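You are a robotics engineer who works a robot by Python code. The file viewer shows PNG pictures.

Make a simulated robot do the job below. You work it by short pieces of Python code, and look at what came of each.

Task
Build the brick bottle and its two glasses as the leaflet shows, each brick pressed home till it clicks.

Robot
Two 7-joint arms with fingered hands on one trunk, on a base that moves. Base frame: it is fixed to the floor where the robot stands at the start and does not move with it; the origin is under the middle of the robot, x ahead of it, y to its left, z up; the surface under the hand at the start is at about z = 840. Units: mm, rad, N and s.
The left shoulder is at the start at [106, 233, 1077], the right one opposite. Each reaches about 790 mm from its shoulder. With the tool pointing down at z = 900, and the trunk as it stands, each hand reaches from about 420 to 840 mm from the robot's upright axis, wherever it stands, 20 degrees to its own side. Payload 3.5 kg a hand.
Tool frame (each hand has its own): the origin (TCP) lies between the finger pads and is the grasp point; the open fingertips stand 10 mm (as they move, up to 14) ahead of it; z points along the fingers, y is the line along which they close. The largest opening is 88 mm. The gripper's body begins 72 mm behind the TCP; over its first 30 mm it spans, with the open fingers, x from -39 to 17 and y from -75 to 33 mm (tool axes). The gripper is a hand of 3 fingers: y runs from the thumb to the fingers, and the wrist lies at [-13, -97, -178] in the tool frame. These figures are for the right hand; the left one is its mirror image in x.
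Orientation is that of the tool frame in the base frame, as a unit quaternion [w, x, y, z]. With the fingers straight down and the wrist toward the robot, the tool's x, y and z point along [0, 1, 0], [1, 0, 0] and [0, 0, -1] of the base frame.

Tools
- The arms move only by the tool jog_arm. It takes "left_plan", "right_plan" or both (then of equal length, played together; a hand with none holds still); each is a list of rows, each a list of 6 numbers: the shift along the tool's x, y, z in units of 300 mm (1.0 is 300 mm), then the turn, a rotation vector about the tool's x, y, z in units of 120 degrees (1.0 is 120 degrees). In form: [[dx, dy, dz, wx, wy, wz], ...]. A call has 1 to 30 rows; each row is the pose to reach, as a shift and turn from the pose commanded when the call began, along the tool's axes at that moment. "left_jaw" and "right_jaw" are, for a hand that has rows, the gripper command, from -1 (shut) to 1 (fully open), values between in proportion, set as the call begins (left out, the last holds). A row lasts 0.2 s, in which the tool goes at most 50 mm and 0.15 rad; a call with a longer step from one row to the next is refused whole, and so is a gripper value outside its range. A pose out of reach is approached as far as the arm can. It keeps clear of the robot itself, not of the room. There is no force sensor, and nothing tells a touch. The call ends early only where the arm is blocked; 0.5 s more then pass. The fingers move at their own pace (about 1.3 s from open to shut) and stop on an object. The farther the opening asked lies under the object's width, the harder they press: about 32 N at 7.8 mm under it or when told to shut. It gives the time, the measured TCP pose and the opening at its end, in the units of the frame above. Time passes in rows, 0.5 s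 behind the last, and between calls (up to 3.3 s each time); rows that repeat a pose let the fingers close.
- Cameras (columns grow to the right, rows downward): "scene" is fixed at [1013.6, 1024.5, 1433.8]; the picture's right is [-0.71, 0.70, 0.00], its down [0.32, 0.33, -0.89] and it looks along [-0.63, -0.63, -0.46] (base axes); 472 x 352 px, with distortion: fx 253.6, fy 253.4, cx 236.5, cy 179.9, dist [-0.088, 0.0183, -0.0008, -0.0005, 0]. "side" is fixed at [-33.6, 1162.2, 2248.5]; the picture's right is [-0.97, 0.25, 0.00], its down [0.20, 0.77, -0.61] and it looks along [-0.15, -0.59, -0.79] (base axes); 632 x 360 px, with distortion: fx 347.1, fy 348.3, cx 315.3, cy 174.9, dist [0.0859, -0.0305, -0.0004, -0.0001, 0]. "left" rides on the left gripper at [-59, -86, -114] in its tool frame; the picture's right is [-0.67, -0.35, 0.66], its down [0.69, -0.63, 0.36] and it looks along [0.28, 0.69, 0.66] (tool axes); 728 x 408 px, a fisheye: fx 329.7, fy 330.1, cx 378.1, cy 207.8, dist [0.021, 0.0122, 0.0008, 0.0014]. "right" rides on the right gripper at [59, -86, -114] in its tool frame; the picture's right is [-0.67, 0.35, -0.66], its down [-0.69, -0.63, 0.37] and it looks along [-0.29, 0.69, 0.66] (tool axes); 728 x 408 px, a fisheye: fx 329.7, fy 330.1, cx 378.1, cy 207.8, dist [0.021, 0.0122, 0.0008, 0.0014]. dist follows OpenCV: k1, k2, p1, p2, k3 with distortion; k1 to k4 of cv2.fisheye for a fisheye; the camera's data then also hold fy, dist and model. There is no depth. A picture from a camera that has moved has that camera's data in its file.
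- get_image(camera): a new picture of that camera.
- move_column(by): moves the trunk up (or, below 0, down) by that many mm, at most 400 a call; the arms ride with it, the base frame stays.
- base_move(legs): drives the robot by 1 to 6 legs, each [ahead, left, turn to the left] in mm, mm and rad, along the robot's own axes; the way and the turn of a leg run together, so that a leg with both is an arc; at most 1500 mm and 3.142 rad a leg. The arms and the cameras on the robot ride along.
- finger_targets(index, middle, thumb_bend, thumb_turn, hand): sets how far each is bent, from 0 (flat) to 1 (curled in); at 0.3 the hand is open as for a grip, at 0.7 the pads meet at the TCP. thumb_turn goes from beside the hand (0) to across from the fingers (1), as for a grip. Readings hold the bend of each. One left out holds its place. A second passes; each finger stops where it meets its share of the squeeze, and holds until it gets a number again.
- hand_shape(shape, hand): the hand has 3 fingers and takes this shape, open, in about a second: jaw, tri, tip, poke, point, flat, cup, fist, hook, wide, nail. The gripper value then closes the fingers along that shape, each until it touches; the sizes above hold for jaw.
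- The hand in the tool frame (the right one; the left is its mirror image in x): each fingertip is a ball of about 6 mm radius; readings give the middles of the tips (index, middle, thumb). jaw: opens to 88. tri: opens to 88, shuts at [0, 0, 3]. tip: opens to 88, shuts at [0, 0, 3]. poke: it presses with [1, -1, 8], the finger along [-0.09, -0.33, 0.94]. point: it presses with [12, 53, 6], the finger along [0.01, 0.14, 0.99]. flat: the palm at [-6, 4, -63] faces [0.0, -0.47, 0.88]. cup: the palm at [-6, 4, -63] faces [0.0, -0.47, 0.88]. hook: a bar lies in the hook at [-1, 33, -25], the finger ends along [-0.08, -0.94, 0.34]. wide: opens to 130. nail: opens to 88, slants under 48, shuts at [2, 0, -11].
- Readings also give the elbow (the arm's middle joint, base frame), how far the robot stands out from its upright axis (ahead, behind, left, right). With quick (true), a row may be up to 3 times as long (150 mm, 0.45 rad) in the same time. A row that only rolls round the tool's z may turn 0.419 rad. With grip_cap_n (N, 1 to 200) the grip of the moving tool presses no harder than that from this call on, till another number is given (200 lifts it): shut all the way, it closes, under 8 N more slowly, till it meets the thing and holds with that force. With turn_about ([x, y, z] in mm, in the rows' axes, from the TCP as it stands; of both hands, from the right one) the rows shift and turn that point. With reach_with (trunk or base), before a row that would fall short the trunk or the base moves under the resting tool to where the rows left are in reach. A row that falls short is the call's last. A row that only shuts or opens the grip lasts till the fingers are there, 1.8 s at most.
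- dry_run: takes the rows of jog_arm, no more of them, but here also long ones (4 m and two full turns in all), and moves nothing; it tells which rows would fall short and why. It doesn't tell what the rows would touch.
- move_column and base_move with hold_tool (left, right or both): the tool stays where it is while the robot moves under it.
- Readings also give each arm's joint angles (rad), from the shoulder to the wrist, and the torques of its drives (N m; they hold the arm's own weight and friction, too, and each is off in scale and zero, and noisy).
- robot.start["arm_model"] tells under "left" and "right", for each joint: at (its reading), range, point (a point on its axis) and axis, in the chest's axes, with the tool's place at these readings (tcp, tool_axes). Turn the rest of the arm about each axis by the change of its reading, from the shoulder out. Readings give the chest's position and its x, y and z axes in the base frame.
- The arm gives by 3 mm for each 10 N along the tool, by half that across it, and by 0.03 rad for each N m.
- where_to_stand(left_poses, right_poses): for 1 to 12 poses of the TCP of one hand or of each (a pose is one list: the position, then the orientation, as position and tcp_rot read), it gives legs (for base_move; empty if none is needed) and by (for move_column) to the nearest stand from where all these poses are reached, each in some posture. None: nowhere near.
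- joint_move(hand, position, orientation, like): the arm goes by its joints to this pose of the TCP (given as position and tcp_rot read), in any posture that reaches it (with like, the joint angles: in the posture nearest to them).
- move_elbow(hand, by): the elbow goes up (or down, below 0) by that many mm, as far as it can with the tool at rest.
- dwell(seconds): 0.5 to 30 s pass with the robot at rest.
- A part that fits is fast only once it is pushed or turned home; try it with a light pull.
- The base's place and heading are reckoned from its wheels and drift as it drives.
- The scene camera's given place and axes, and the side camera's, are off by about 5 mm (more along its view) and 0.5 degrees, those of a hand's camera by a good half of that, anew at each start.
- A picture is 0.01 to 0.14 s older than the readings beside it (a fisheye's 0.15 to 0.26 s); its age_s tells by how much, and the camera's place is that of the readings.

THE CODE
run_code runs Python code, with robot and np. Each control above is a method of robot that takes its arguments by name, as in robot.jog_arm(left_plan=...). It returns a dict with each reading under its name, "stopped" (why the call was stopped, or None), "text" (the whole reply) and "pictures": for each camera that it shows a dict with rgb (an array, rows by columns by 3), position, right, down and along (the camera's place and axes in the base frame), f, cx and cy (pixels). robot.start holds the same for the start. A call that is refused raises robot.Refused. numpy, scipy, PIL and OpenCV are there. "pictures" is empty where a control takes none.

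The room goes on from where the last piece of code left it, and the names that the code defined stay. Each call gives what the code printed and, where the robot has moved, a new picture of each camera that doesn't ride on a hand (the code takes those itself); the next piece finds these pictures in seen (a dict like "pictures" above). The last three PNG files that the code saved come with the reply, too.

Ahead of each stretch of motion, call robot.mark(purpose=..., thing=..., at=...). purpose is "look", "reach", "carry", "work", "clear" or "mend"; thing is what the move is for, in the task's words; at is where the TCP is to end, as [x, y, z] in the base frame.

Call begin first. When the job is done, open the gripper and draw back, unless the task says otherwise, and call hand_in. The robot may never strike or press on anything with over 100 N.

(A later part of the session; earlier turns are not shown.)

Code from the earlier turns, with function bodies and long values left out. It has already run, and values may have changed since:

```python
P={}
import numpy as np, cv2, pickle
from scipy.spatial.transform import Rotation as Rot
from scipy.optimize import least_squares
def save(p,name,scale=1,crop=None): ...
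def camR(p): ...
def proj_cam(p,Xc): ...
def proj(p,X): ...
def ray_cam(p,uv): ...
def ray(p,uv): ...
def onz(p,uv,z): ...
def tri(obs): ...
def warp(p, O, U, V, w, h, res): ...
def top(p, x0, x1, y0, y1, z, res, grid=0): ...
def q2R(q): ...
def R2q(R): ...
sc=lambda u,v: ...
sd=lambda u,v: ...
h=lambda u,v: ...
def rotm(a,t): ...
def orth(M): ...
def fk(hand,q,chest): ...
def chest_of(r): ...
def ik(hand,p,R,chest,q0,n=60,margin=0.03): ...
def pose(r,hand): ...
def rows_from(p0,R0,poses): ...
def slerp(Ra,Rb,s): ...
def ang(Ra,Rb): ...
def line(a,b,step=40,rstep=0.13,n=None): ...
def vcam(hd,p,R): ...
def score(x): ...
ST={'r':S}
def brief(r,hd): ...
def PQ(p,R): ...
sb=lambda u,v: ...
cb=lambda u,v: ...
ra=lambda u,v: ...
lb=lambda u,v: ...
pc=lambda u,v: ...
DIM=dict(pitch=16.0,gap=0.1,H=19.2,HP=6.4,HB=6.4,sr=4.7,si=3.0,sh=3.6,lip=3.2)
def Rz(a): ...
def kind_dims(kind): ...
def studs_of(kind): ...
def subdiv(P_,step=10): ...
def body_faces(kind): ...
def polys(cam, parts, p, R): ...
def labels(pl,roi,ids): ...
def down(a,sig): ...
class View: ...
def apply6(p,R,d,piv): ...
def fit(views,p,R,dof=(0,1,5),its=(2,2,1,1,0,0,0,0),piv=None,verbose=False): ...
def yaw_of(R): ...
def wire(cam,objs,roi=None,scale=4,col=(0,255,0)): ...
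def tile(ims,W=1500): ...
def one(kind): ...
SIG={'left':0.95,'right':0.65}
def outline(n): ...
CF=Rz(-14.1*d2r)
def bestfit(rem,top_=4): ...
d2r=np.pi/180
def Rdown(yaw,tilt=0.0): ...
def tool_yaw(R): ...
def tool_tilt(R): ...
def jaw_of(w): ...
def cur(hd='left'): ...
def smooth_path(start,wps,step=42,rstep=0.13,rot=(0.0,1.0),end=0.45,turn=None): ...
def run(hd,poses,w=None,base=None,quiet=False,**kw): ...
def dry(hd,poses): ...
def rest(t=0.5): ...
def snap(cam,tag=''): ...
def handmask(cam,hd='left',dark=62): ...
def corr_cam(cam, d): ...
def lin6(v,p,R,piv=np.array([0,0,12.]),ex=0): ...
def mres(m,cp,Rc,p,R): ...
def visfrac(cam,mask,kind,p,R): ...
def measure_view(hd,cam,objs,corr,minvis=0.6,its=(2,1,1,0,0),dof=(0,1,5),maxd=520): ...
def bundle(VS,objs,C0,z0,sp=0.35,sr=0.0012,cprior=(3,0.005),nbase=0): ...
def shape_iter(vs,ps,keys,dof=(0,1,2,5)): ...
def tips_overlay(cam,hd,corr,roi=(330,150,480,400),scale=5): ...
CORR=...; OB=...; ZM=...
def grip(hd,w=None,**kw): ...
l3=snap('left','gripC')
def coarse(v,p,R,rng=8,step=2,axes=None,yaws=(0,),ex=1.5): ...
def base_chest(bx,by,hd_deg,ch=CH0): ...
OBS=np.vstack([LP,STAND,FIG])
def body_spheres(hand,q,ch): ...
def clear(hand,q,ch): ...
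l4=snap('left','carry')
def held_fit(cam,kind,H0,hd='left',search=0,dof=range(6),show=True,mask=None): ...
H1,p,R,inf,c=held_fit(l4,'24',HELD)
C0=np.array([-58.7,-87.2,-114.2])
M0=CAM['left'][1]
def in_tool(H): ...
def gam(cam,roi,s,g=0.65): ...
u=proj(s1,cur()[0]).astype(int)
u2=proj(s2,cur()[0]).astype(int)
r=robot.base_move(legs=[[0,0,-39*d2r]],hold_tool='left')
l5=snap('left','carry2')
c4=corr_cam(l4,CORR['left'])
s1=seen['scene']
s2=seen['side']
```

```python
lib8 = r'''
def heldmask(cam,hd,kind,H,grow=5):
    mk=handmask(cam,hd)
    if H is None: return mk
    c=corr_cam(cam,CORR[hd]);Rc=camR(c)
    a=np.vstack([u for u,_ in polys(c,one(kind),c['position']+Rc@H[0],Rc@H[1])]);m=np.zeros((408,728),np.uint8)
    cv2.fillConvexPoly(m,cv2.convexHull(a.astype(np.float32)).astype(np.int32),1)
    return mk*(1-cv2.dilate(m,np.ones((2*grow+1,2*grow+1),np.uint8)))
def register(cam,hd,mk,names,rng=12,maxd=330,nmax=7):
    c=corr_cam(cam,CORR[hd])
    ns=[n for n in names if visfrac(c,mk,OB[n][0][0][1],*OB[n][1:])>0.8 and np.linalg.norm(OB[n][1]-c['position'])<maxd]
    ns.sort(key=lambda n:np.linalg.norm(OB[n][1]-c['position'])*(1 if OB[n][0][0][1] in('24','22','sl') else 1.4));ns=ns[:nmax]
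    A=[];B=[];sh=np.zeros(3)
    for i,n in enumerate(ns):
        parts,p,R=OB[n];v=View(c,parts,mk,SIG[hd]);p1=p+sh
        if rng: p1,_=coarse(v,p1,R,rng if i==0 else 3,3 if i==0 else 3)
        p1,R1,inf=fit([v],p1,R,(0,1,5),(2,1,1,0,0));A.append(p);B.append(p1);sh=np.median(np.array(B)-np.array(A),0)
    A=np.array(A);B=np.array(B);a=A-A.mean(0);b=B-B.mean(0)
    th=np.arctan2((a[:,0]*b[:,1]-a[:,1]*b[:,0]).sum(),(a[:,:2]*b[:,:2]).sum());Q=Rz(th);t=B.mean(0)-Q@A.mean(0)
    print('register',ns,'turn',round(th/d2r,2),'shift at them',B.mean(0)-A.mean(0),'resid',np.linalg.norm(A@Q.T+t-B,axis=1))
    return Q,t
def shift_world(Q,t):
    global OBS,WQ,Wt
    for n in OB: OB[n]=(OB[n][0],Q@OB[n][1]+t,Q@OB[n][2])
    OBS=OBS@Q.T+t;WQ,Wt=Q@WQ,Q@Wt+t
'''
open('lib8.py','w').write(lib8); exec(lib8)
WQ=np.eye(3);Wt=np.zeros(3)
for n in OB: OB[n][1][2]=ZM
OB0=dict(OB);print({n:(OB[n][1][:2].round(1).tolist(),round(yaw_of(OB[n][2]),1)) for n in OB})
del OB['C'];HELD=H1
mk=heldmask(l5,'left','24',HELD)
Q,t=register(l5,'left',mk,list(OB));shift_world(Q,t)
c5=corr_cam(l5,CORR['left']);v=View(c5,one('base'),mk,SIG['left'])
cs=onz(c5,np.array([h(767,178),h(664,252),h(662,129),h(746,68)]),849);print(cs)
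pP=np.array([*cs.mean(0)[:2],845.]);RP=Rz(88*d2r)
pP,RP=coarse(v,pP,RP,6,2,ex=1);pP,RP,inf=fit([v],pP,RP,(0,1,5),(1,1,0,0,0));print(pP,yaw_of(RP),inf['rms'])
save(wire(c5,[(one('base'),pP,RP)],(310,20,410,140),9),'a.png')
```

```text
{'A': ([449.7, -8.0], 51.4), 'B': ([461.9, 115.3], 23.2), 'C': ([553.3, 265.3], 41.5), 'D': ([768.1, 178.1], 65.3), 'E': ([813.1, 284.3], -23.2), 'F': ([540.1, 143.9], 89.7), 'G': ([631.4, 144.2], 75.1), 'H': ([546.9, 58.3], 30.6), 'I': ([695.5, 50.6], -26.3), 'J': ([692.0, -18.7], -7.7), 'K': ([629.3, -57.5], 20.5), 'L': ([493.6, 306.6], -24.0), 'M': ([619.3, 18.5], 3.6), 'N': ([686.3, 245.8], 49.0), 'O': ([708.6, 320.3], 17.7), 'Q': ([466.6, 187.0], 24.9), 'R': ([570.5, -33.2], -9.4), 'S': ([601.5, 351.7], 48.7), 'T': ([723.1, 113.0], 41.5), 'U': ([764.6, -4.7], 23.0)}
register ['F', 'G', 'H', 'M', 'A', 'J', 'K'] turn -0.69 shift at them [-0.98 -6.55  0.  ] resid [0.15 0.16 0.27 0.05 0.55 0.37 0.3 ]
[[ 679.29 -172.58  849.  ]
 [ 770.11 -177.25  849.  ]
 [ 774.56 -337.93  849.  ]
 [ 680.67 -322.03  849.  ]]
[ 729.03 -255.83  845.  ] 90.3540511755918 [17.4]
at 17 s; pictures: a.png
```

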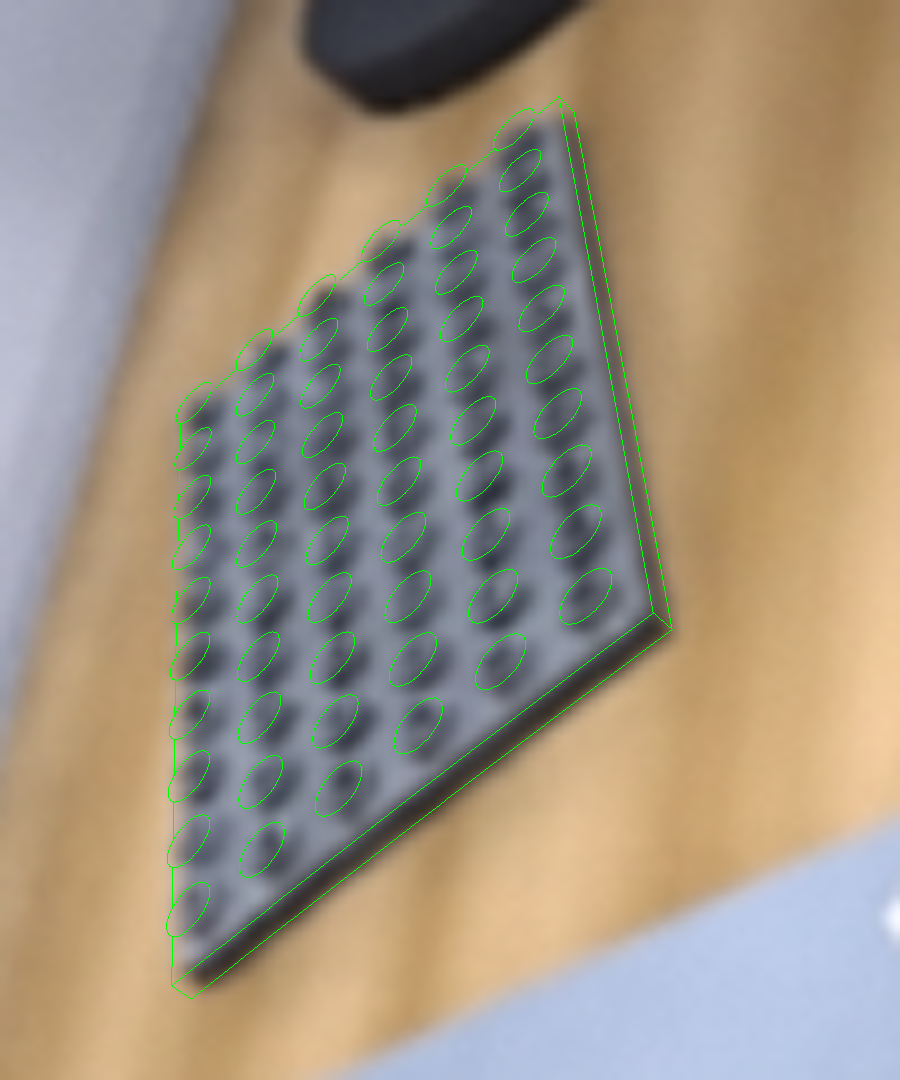

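```python
tgt=(np.array([750,130,930.]),Rdown(-62*d2r))
ch=chest_of(ST['r']);q,e,er=ik('left',*tgt,ch,ST['r']['left_joint angles'],n=100);print(q,e)
for a in [0,-10,-20,-27]:
    Q=Rz(a*d2r);ch2=(Q@ch[0],Q@ch[1]);print(a,fk('left',q,ch2)[0],clear('left',q,ch2))
q2,e,er=ik('left',np.array([729,-272,868.]),Rdown(-90*d2r),ch2,q,n=100);print(q2,e,clear('left',q2,ch2))
path=smooth_path(cur(),[tgt],step=40);print(dry('left',path))
r=run('left',path,grip_cap_n=18);print(r['left_fingertips'])
r=robot.base_move(legs=[[0,0,-27*d2r]]);ST['r']=r;print(r['text'])
rest()
l6=snap('left','nearplate');save(l6,'l.png',2)
H1,p,R,inf,c=held_fit(l6,'24',HELD);print(in_tool(H1),inf['rms'])
```

```text
[ 1.03  1.34 -0.4   1.17  2.16 -1.54 -0.16] 0.0033241552353683802
0 [750. 130. 930.] (326, 135, 131)
-10 [761.18  -2.21 930.  ] (232, 95, 131)
-20 [ 749.23 -134.35  930.  ] (132, 74, 131)
-27 [ 727.27 -224.66  930.  ] (73, 66, 131)
[ 1.08  1.15 -0.45  1.02  2.01 -1.45 -0.27] 0.007573746685542429 (72, 52, 69)
every row is in reach
t18.8 stop=None pos[749.9 129.5 931.1] err[-0.1 -0.5  1.1] yaw-61.76 tilt[0. 0.] open14.9 J[ 1.01  1.35 -0.39  1.2   2.16 -1.54 -0.14] el[453.3, 329.0, 1042.8]
[[-7.4, 12.2, 4.1], [9.7, 12.3, 3.3], [-1.8, -19.5, 3.0]]
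clock: 20.7
left_position: [724.4, -231.4, 929.8]
left_tcp_rot: [0.0, 1.0, 0.006, -0.002]
left_opening: 14.8
left_shape: jaw
left_bend: [0.64, 0.64, 0.58, 1.0]
left_fingertips: [[-7.6, 11.1, 4.1], [9.7, 12.3, 3.3], [-0.7, -20.6, 2.2]]
left_joint angles: [1.007, 1.351, -0.389, 1.204, 2.159, -1.536, -0.14]
left_joint torques: [9.87, 10.25, 5.82, 0.91, 0.25, 0.33, 0.0]
left_elbow: [551.4, 83.8, 1042.4]
right_position: [19.7, -488.9, 1101.4]
right_tcp_rot: [0.132, 0.976, 0.15, -0.089]
right_opening: 87.8
right_shape: jaw
right_bend: [0.3, 0.3, 0.3, 0.97]
right_fingertips: [[5.2, 49.4, 2.0], [-8.6, 50.1, 3.1], [0.3, -50.2, 1.0]]
right_joint angles: [2.393, 1.614, -1.401, 2.47, -2.538, 2.293, -2.513]
right_joint torques: [6.6, -2.65, 3.19, -3.46, -0.45, -0.09, 0.13]
right_elbow: [-273.4, -444.4, 1221.9]
trunk travel left (down, up): [-149.0, 305.0]
robot x, y, heading: [3.4, 1.1, -0.963]
stands out: [651.0, 249.0, 585.0, 542.0]
chest position: [28.3, -36.9, 1065.6]
chest axes: [[0.5536, -0.7955, -0.2463], [0.8207, 0.5714, -0.0011], [0.1416, -0.2015, 0.9692]]
(array([-1.19, -5.43, 20.36]), array([-2.56,  4.  ]), 0.44880788304707553) [24.1]
at 21 s; pictures: scene, side, l.png
```

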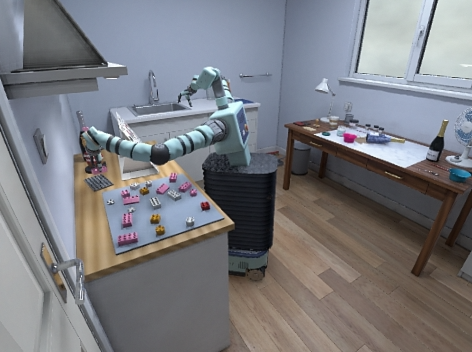

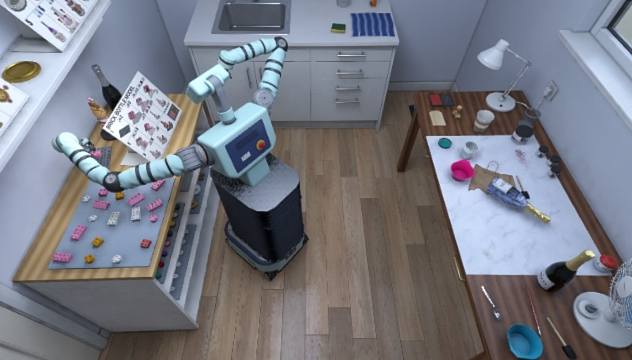

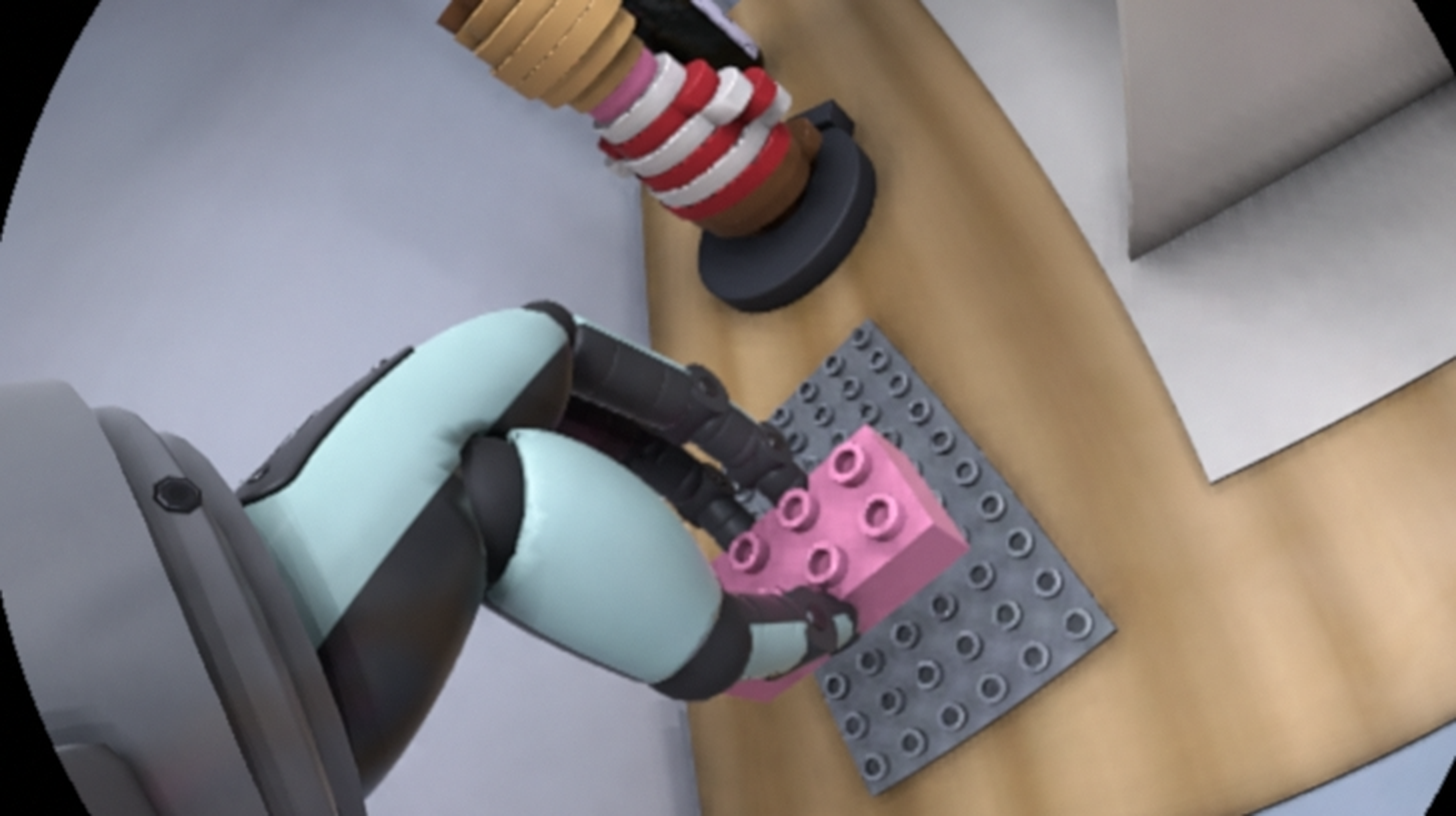

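```python
H1,p,R,inf,c6=held_fit(l6,'24',HELD,search=4);print(in_tool(H1),inf['rms']);HELD=H1
mk=heldmask(l6,'left','24',HELD,3)
def pnp_plane(c,uvs,pts,p0,R0):
    def f(x): return (proj(c,np.array(pts)@Rz(x[3]).T+x[:3])-np.array(uvs)).ravel()
    s=least_squares(f,np.r_[p0,yaw_of(R0)*d2r]);return s.x[:3],Rz(s.x[3]),s.fun
pP,RP,e=pnp_plane(c6,[h(1116,628),h(874,793),h(869,319)],[[80,48,4],[80,-48,4],[-80,48,4]],pP,RP);print(pP,yaw_of(RP),e)
mk2=np.maximum(mk,0)
v=View(c6,one('base'),mk,SIG['left'])
pP,RP,inf=fit([v],pP,RP,(0,1,2,5),(1,1,0,0,0,0),piv=[0,0,4]);print(pP,yaw_of(RP),inf['rms'])
p6,R6,inf=fit([v],pP,RP,range(6),(0,0,0,0),piv=[0,0,4]);print(p6,yaw_of(R6),np.degrees(R6[:2,2]),inf['rms'])
save(wire(c6,[(one('base'),pP,RP),(one('24'),p,R)],(330,150,570,405),5),'a.png')
save(gam(l6,(335,200,495,360),7),'b.png')
```

```text
(array([-1.21, -5.15, 20.36]), array([-2.71,  3.01]), 0.41454987417341) [16.1]
[ 730.92 -271.37  838.2 ] 90.14420382002135 [-0.51 -0.54  0.01  0.72  0.6  -0.08]
[ 730.35 -270.15  841.98] 90.01621364599521 [11.6]
[ 730.33 -270.04  842.16] 90.07264540976438 [-0.15 -0.12] [11.6]
at 21 s; pictures: a.png, b.png
```

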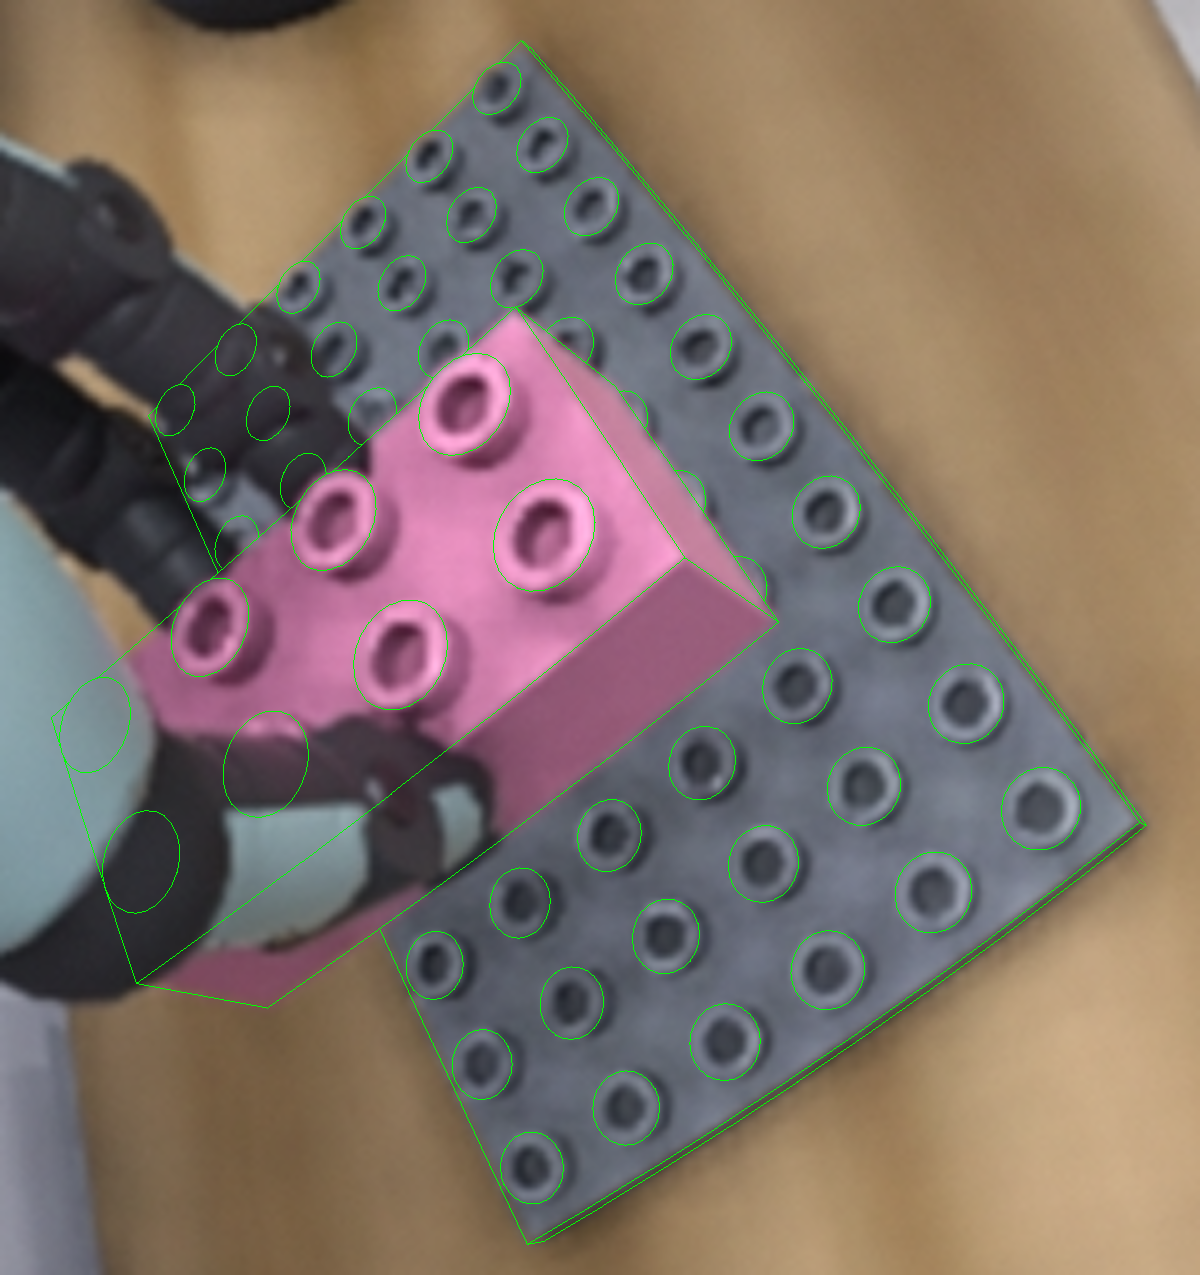

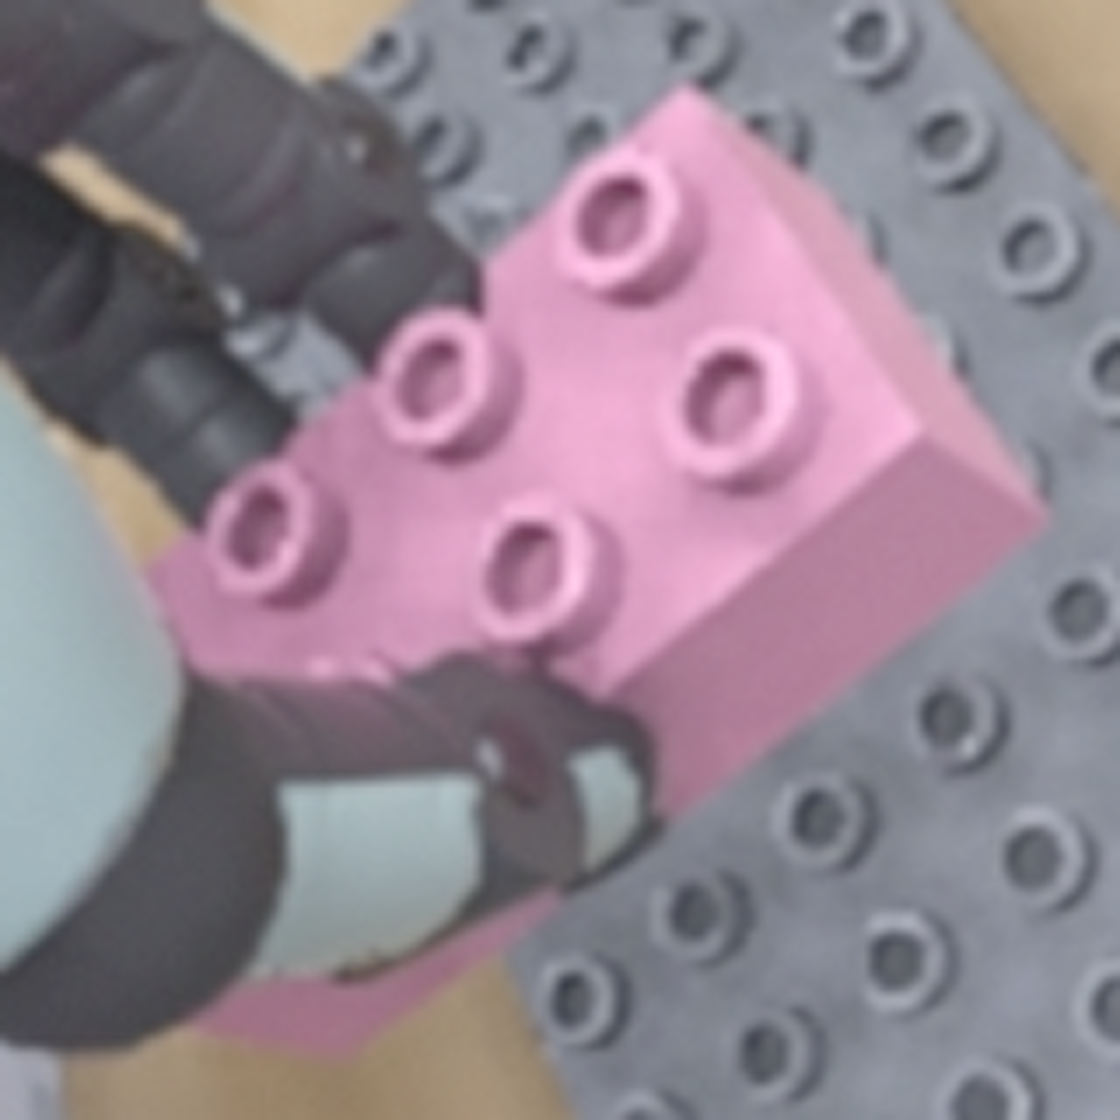

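```python
lib9 = r'''
def tool_from_cam(cam,hd='left'):
    R=camR(cam)@M0.T;return cam['position']-R@C0,R
def held_world(cam,H,hd='left'):
    c=corr_cam(cam,CORR[hd]);Rc=camR(c);return c['position']+Rc@H[0],Rc@H[1]
def nearest_sym(Rt,Rh,sym):
    return min([Rt@Rz(k*2*np.pi/sym) for k in range(sym)],key=lambda R_:ang(R_,Rh))
def tool_for(cam,H,pt,Rt):
    ph,Rh=held_world(cam,H);p0,R0=tool_from_cam(cam);D=Rt@Rh.T
    return pt+D@(p0-ph),D@R0
def mis(cam,H,pt,Rt):
    ph,Rh=held_world(cam,H)
    return Rt.T@(ph-pt),np.degrees(Rot.from_matrix(Rt.T@Rh).as_rotvec())
'''
open('lib9.py','w').write(lib9); exec(lib9)
PLATE=[pP,RP]
def seat(x,y,layer,yaw=0):
    return PLATE[0]+PLATE[1]@np.array([x,y,DIM['HB']+layer*19.2]),PLATE[1]@Rz(yaw*d2r)
pt,Rt=seat(-16,0,0,90);Rt=nearest_sym(Rt,held_world(l6,HELD)[1],2)
tgt=tool_for(l6,HELD,pt+[0,0,10],Rt);print(tgt[0],tool_yaw(tgt[1]),tool_tilt(tgt[1]))
base=tool_from_cam(l6);print(base[0],cur()[0])
path=smooth_path(base,[tgt[0]+[0,0,25],tgt],step=25,rot=(0,0.8),end=0.35);print(dry('left',path))
robot.mark(purpose='carry',thing='first pink 2x4 brick to the base plate',at=[float(v) for v in tgt[0]-[0,0,10]])
run('left',path,base=base);rest()
l7=snap('left','hover1');print(tool_from_cam(l7)[0])
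HELD,p,R,inf,c7=held_fit(l7,'24',HELD);print(in_tool(HELD),inf['rms'])
v=View(c7,one('base'),heldmask(l7,'left','24',HELD,3),SIG['left'])
pP,RP,inf=fit([v],*PLATE,(0,1,2,5),(2,1,1,0,0,0,0),piv=[0,0,4]);print(pP,yaw_of(RP),inf['rms'])
PLATE=[pP,RP];pt,Rt=seat(-16,0,0,90);Rt=nearest_sym(Rt,R,2);print('mis',mis(l7,HELD,pt,Rt))
save(wire(c7,[(one('base'),pP,RP),(one('24'),p,R)],(330,130,620,405),5),'a.png');save(l7,'l.png',2)
```

```text
[ 732.56 -290.21  876.51] -89.56912245478897 [-2.69 -3.03]
[ 723.65 -232.16  931.06] [ 724.3 -231.   929.9]
every row is in reach
t22.7 stop=None pos[ 732.9 -288.9  875.8] err[ 0.34  1.31 -0.71] yaw-89.36 tilt[-2.51 -2.99] open15.8 J[ 1.11  1.13 -0.43  0.95  2.05 -1.47 -0.28] el[551.1, 25.4, 1006.3]
[ 734.15 -289.49  875.15]
(array([ 2.39, -2.6 , 22.17]), array([-8.35,  2.95]), -0.8910372174031617) [34.4]
[ 731.12 -269.98  840.41] 90.01915030387624 [12.5]
mis (array([ 4.46, -2.07,  8.39]), array([-0.08, -5.93,  1.84]))
at 23 s; pictures: scene, side, a.png, l.png
```

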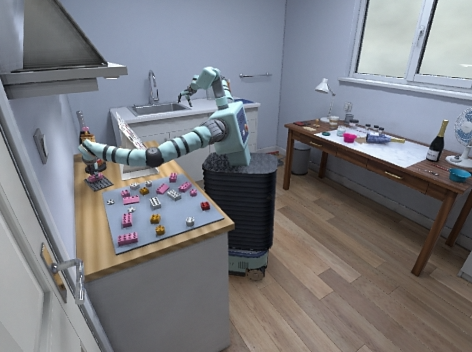

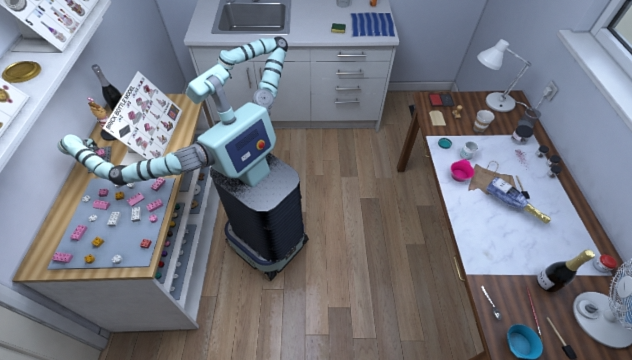

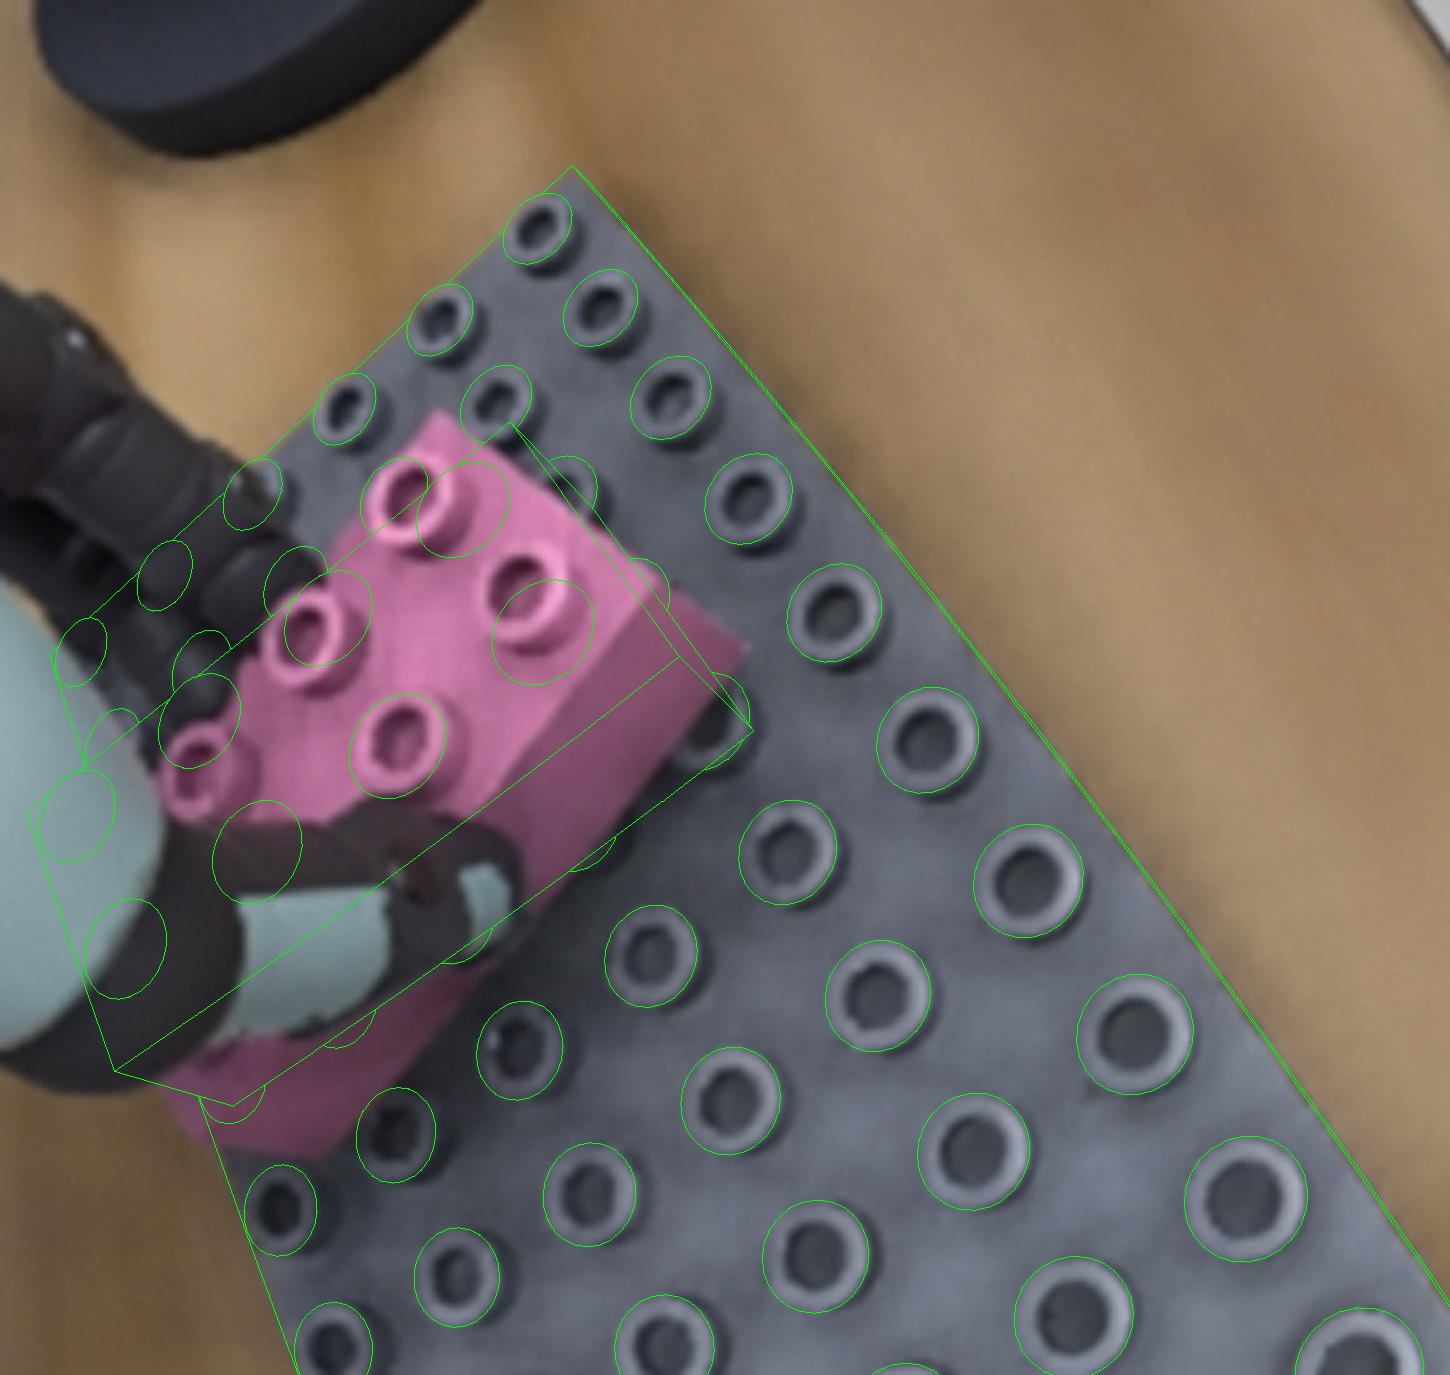

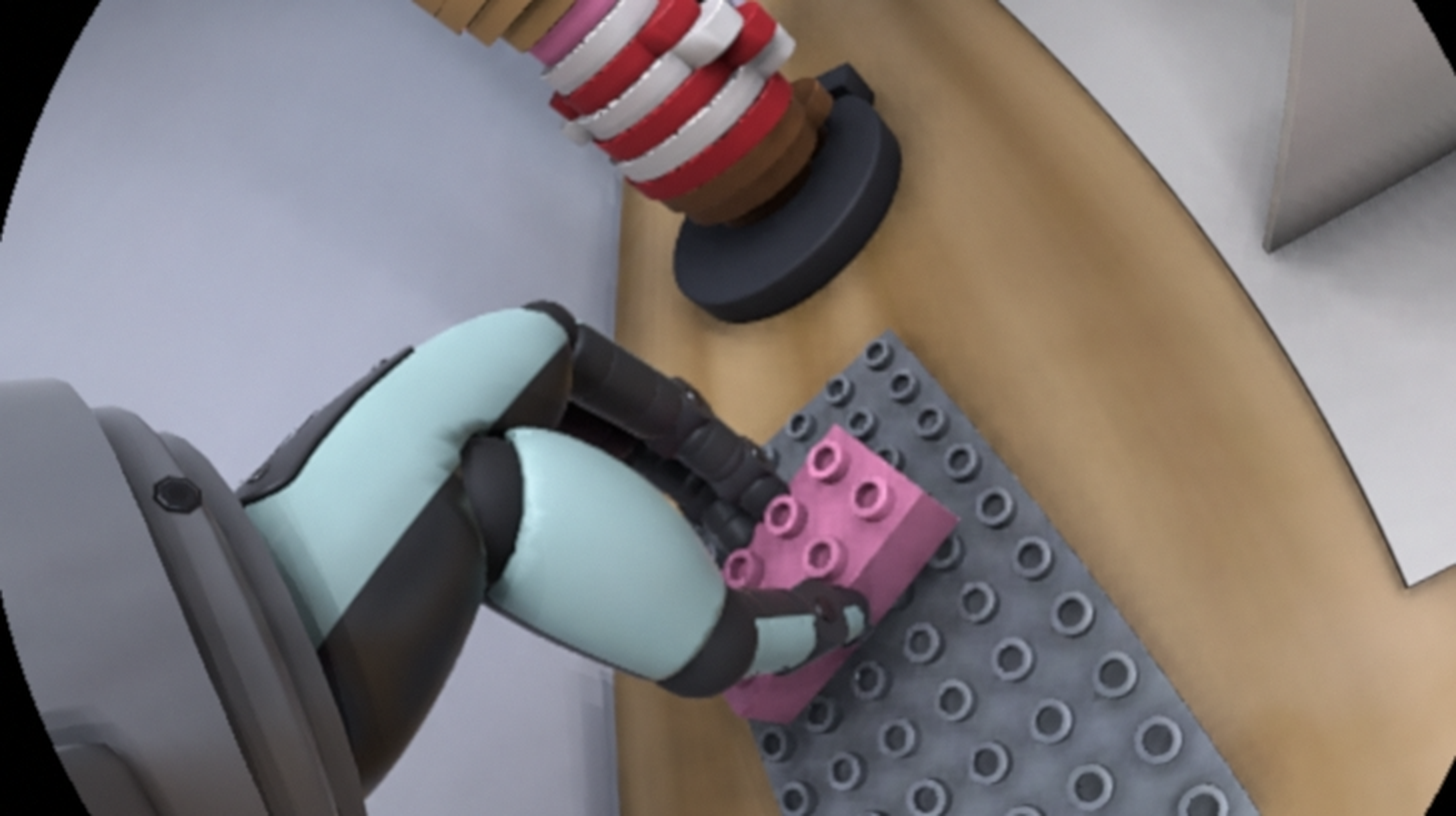

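```python
print(ST['r']['left_fingertips'],ST['r']['left_bend'],ST['r']['left_opening'])
def pnp6(c,uvs,pts,p0,R0):
    def f(x): return (proj(c,np.array(pts)@(Rot.from_rotvec(x[3:]).as_matrix()@R0).T+x[:3])-np.array(uvs)).ravel()
    s=least_squares(f,np.r_[p0,0,0,0]);return s.x[:3],Rot.from_rotvec(s.x[3:]).as_matrix()@R0,s.fun
cr_=lambda u,v:(330+(u+.5)/5-.5,130+(v+.5)/5-.5)
print(R)
p,R,e=pnp6(c7,[cr_(408,500),cr_(525,590),cr_(305,635),cr_(398,742),cr_(198,768),cr_(440,408),cr_(657,575),cr_(750,648),cr_(320,1155)],
 [[-24,-8,23],[-24,8,23],[-8,-8,23],[-8,8,23],[8,-8,23],[-32,-16,19],[-32,16,19],[-32,16,0],[32,16,0]],p,R);print(e)
Rc=camR(c7);HELD,p,R,inf,c7=held_fit(l7,'24',(Rc.T@(p-c7['position']),Rc.T@R));print(in_tool(HELD),inf['rms']);print('mis',mis(l7,HELD,pt,Rt))
print('corner heights above plate top',[round(float((p+R@np.array([a,b,0]))[2]-PLATE[0][2]-4),1) for a in(-32,32) for b in(-16,16)])
roi=(335,190,495,370)
save(np.hstack([gam(l7,roi,4.5,0.55),wire(c7,[(one('24'),p,R)],roi,4.5)]),'a.png')
```

```text
[[-4.3, 11.7, 4.4], [9.1, 13.3, 3.4], [-2.3, -19.8, 3.4]] [0.64, 0.64, 0.58, 1.0] 15.4
[[ 0.99 -0.03 -0.1 ]
 [ 0.03  1.   -0.  ]
 [ 0.1  -0.    0.99]]
[ 0.63 -0.41 -1.39 -0.04 -0.24  0.17  0.62 -0.94  0.16  0.1  -0.36 -0.22  0.57  0.88 -0.17  0.17  0.2   0.29]
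(array([ 0.34, -5.79, 20.1 ]), array([-3.8 ,  2.34]), -14.2791096478865) [14.0]
mis (array([ 2.45,  1.21, 10.37]), array([-0.84, -1.27, 14.96]))
corner heights above plate top [10.0, 9.5, 11.3, 10.7]
at 23 s; pictures: a.png
```

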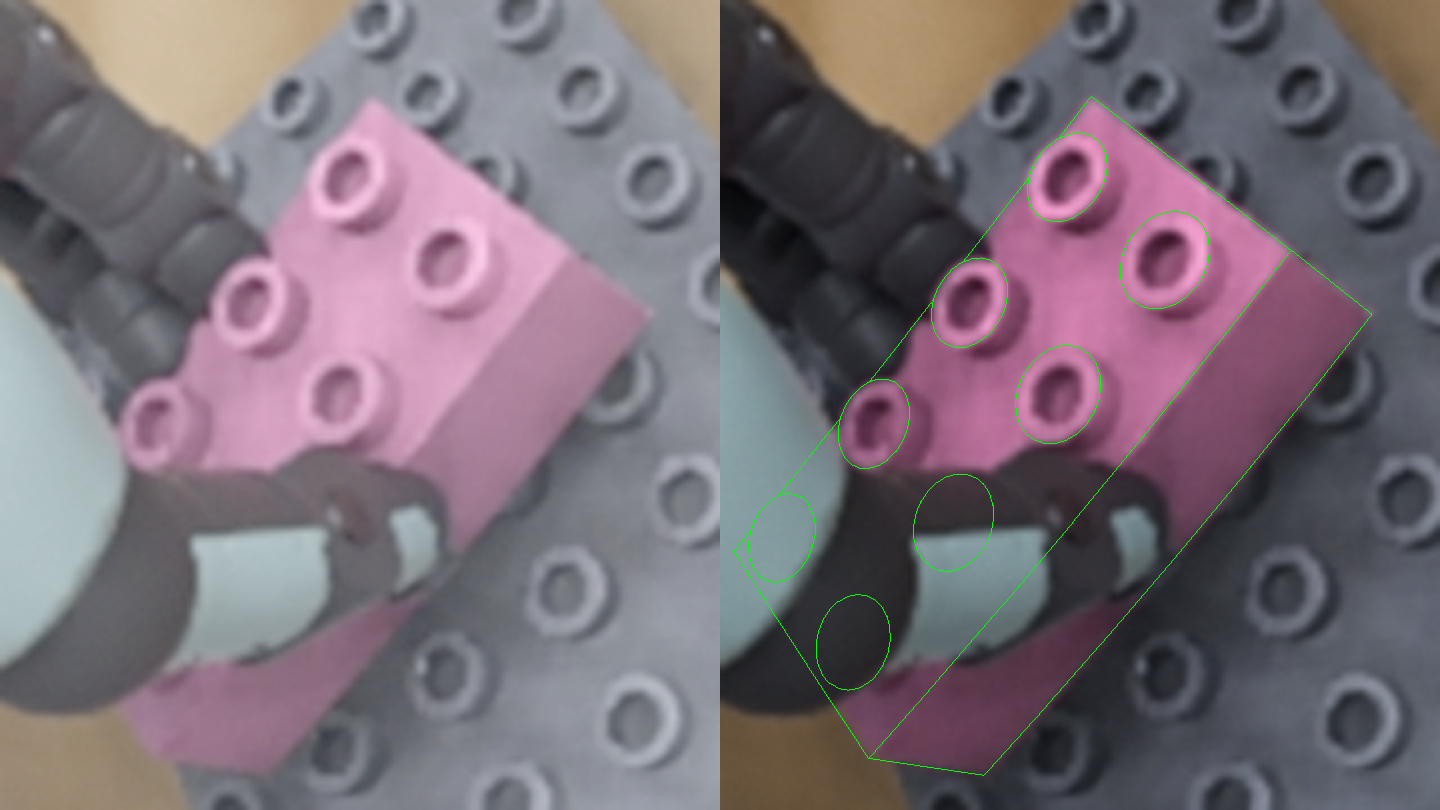

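```python
def rel(hd,dp,n=1,w=None,dR=None,**kw):
    p0,R0=cur(hd);R1=R0 if dR is None else dR@R0
    return run(hd,line((p0,R0),(p0+np.array(dp,float),R1),n=n),w=w,**kw)
robot.mark(purpose='mend',thing='first pink 2x4 brick, turned in the grip',at=[float(v) for v in cur()[0]-[0,0,4.5]])
rel('left',[-1,0,-4.5],n=2,w=26);r=rest();print(r['left_fingertips'],r['left_bend'],r['left_opening'])
l8=snap('left','eased');save(gam(l8,(335,190,505,380),6,0.55),'a.png')
```

```text
t24.1 stop=None pos[ 732.  -287.7  871. ] err[-0.3  1.8 -0.9] yaw-89.36 tilt[-2.51 -2.99] open23.9 J[ 1.1   1.13 -0.42  0.96  2.04 -1.46 -0.28] el[546.3, 25.7, 1008.6]
[[-5.1, 19.9, 3.1], [8.8, 18.5, 3.6], [0.0, -21.8, 2.3]] [0.58, 0.58, 0.56, 1.0] 28.4
at 25 s; pictures: scene, side, a.png
```

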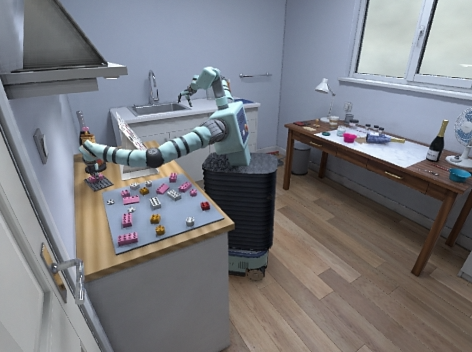

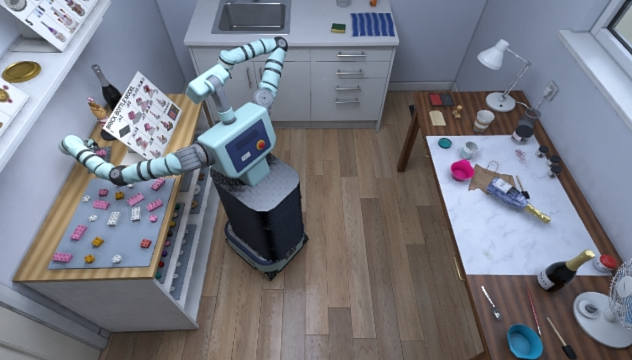

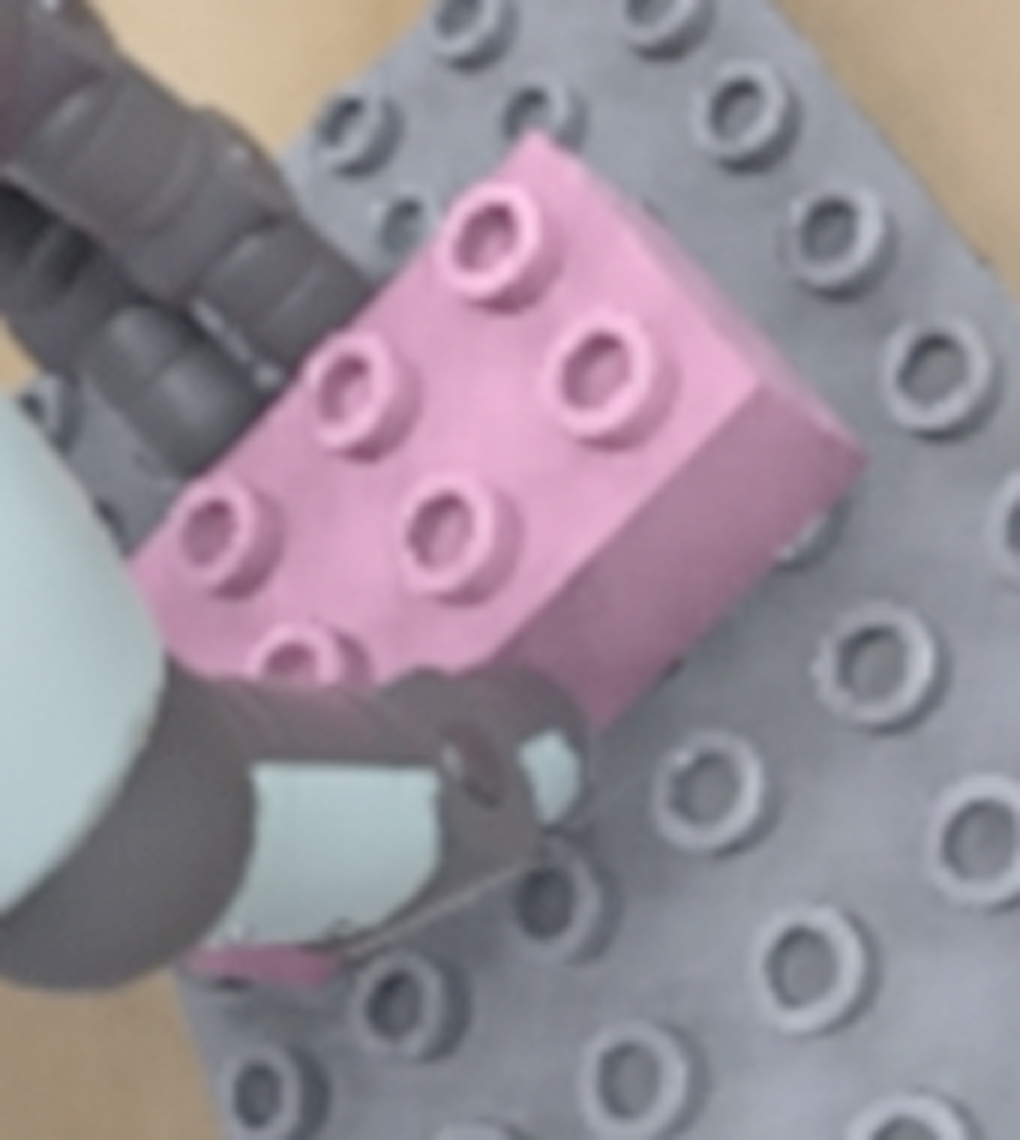

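```python
r=rest();print(r['left_fingertips'],r['left_opening'])
l8=snap('left','eased')
def H_from_tool(p,yaw=0,tilt=(0,0)):
    d=CORR['left'];Mc=M0@Rot.from_rotvec(d[3:]).as_matrix()
    R=Rot.from_rotvec([-tilt[1]*d2r*-1,tilt[0]*d2r*-1,0]).as_matrix()@Rz(yaw*d2r)@np.diag([1,-1,-1.])
    return Mc.T@(np.array(p,float)-C0-M0@d[:3]),Mc.T@R
print(in_tool(H_from_tool([0,-1,21],-5,(-3,2))))
HELD,p,R,inf,c8=held_fit(l8,'24',H_from_tool([0,-1.5,21],-5,(-3,2)),search=4);print(in_tool(HELD),inf['rms'])
v=View(c8,one('base'),heldmask(l8,'left','24',HELD,3),SIG['left'])
pP,RP,inf=fit([v],*PLATE,(0,1,2,5),(2,1,1,0,0,0,0),piv=[0,0,4]);print(pP,yaw_of(RP),inf['rms'])
PLATE=[pP,RP];pt,Rt=seat(-16,0,0,90);Rt=nearest_sym(Rt,R,2);print('mis',mis(l8,HELD,pt,Rt))
print('corner heights above plate top',[round(float((p+R@np.array([a,b,0]))[2]-PLATE[0][2]-4),1) for a in(-32,32) for b in(-16,16)])
save(wire(c8,[(one('base'),pP,RP),(one('24'),p,R)],(330,150,560,405),5),'a.png')
```

```text
[[-4.7, 16.9, 2.3], [9.7, 17.8, 3.8], [-0.3, -21.2, 2.7]] 25.9
(array([ 0., -1., 21.]), array([-3.,  2.]), -4.9521669190071655)
(array([ 0.9 , -2.56, 21.14]), array([-2.13,  1.39]), -2.268095575007645) [13.4]
[ 730.95 -269.84  840.74] 89.99571500795004 [11.7]
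mis (array([ 1.43, -1.95,  4.98]), array([-1.56,  0.41,  2.93]))
corner heights above plate top [5.7, 4.8, 5.2, 4.3]
at 25 s; pictures: scene, side, a.png
```

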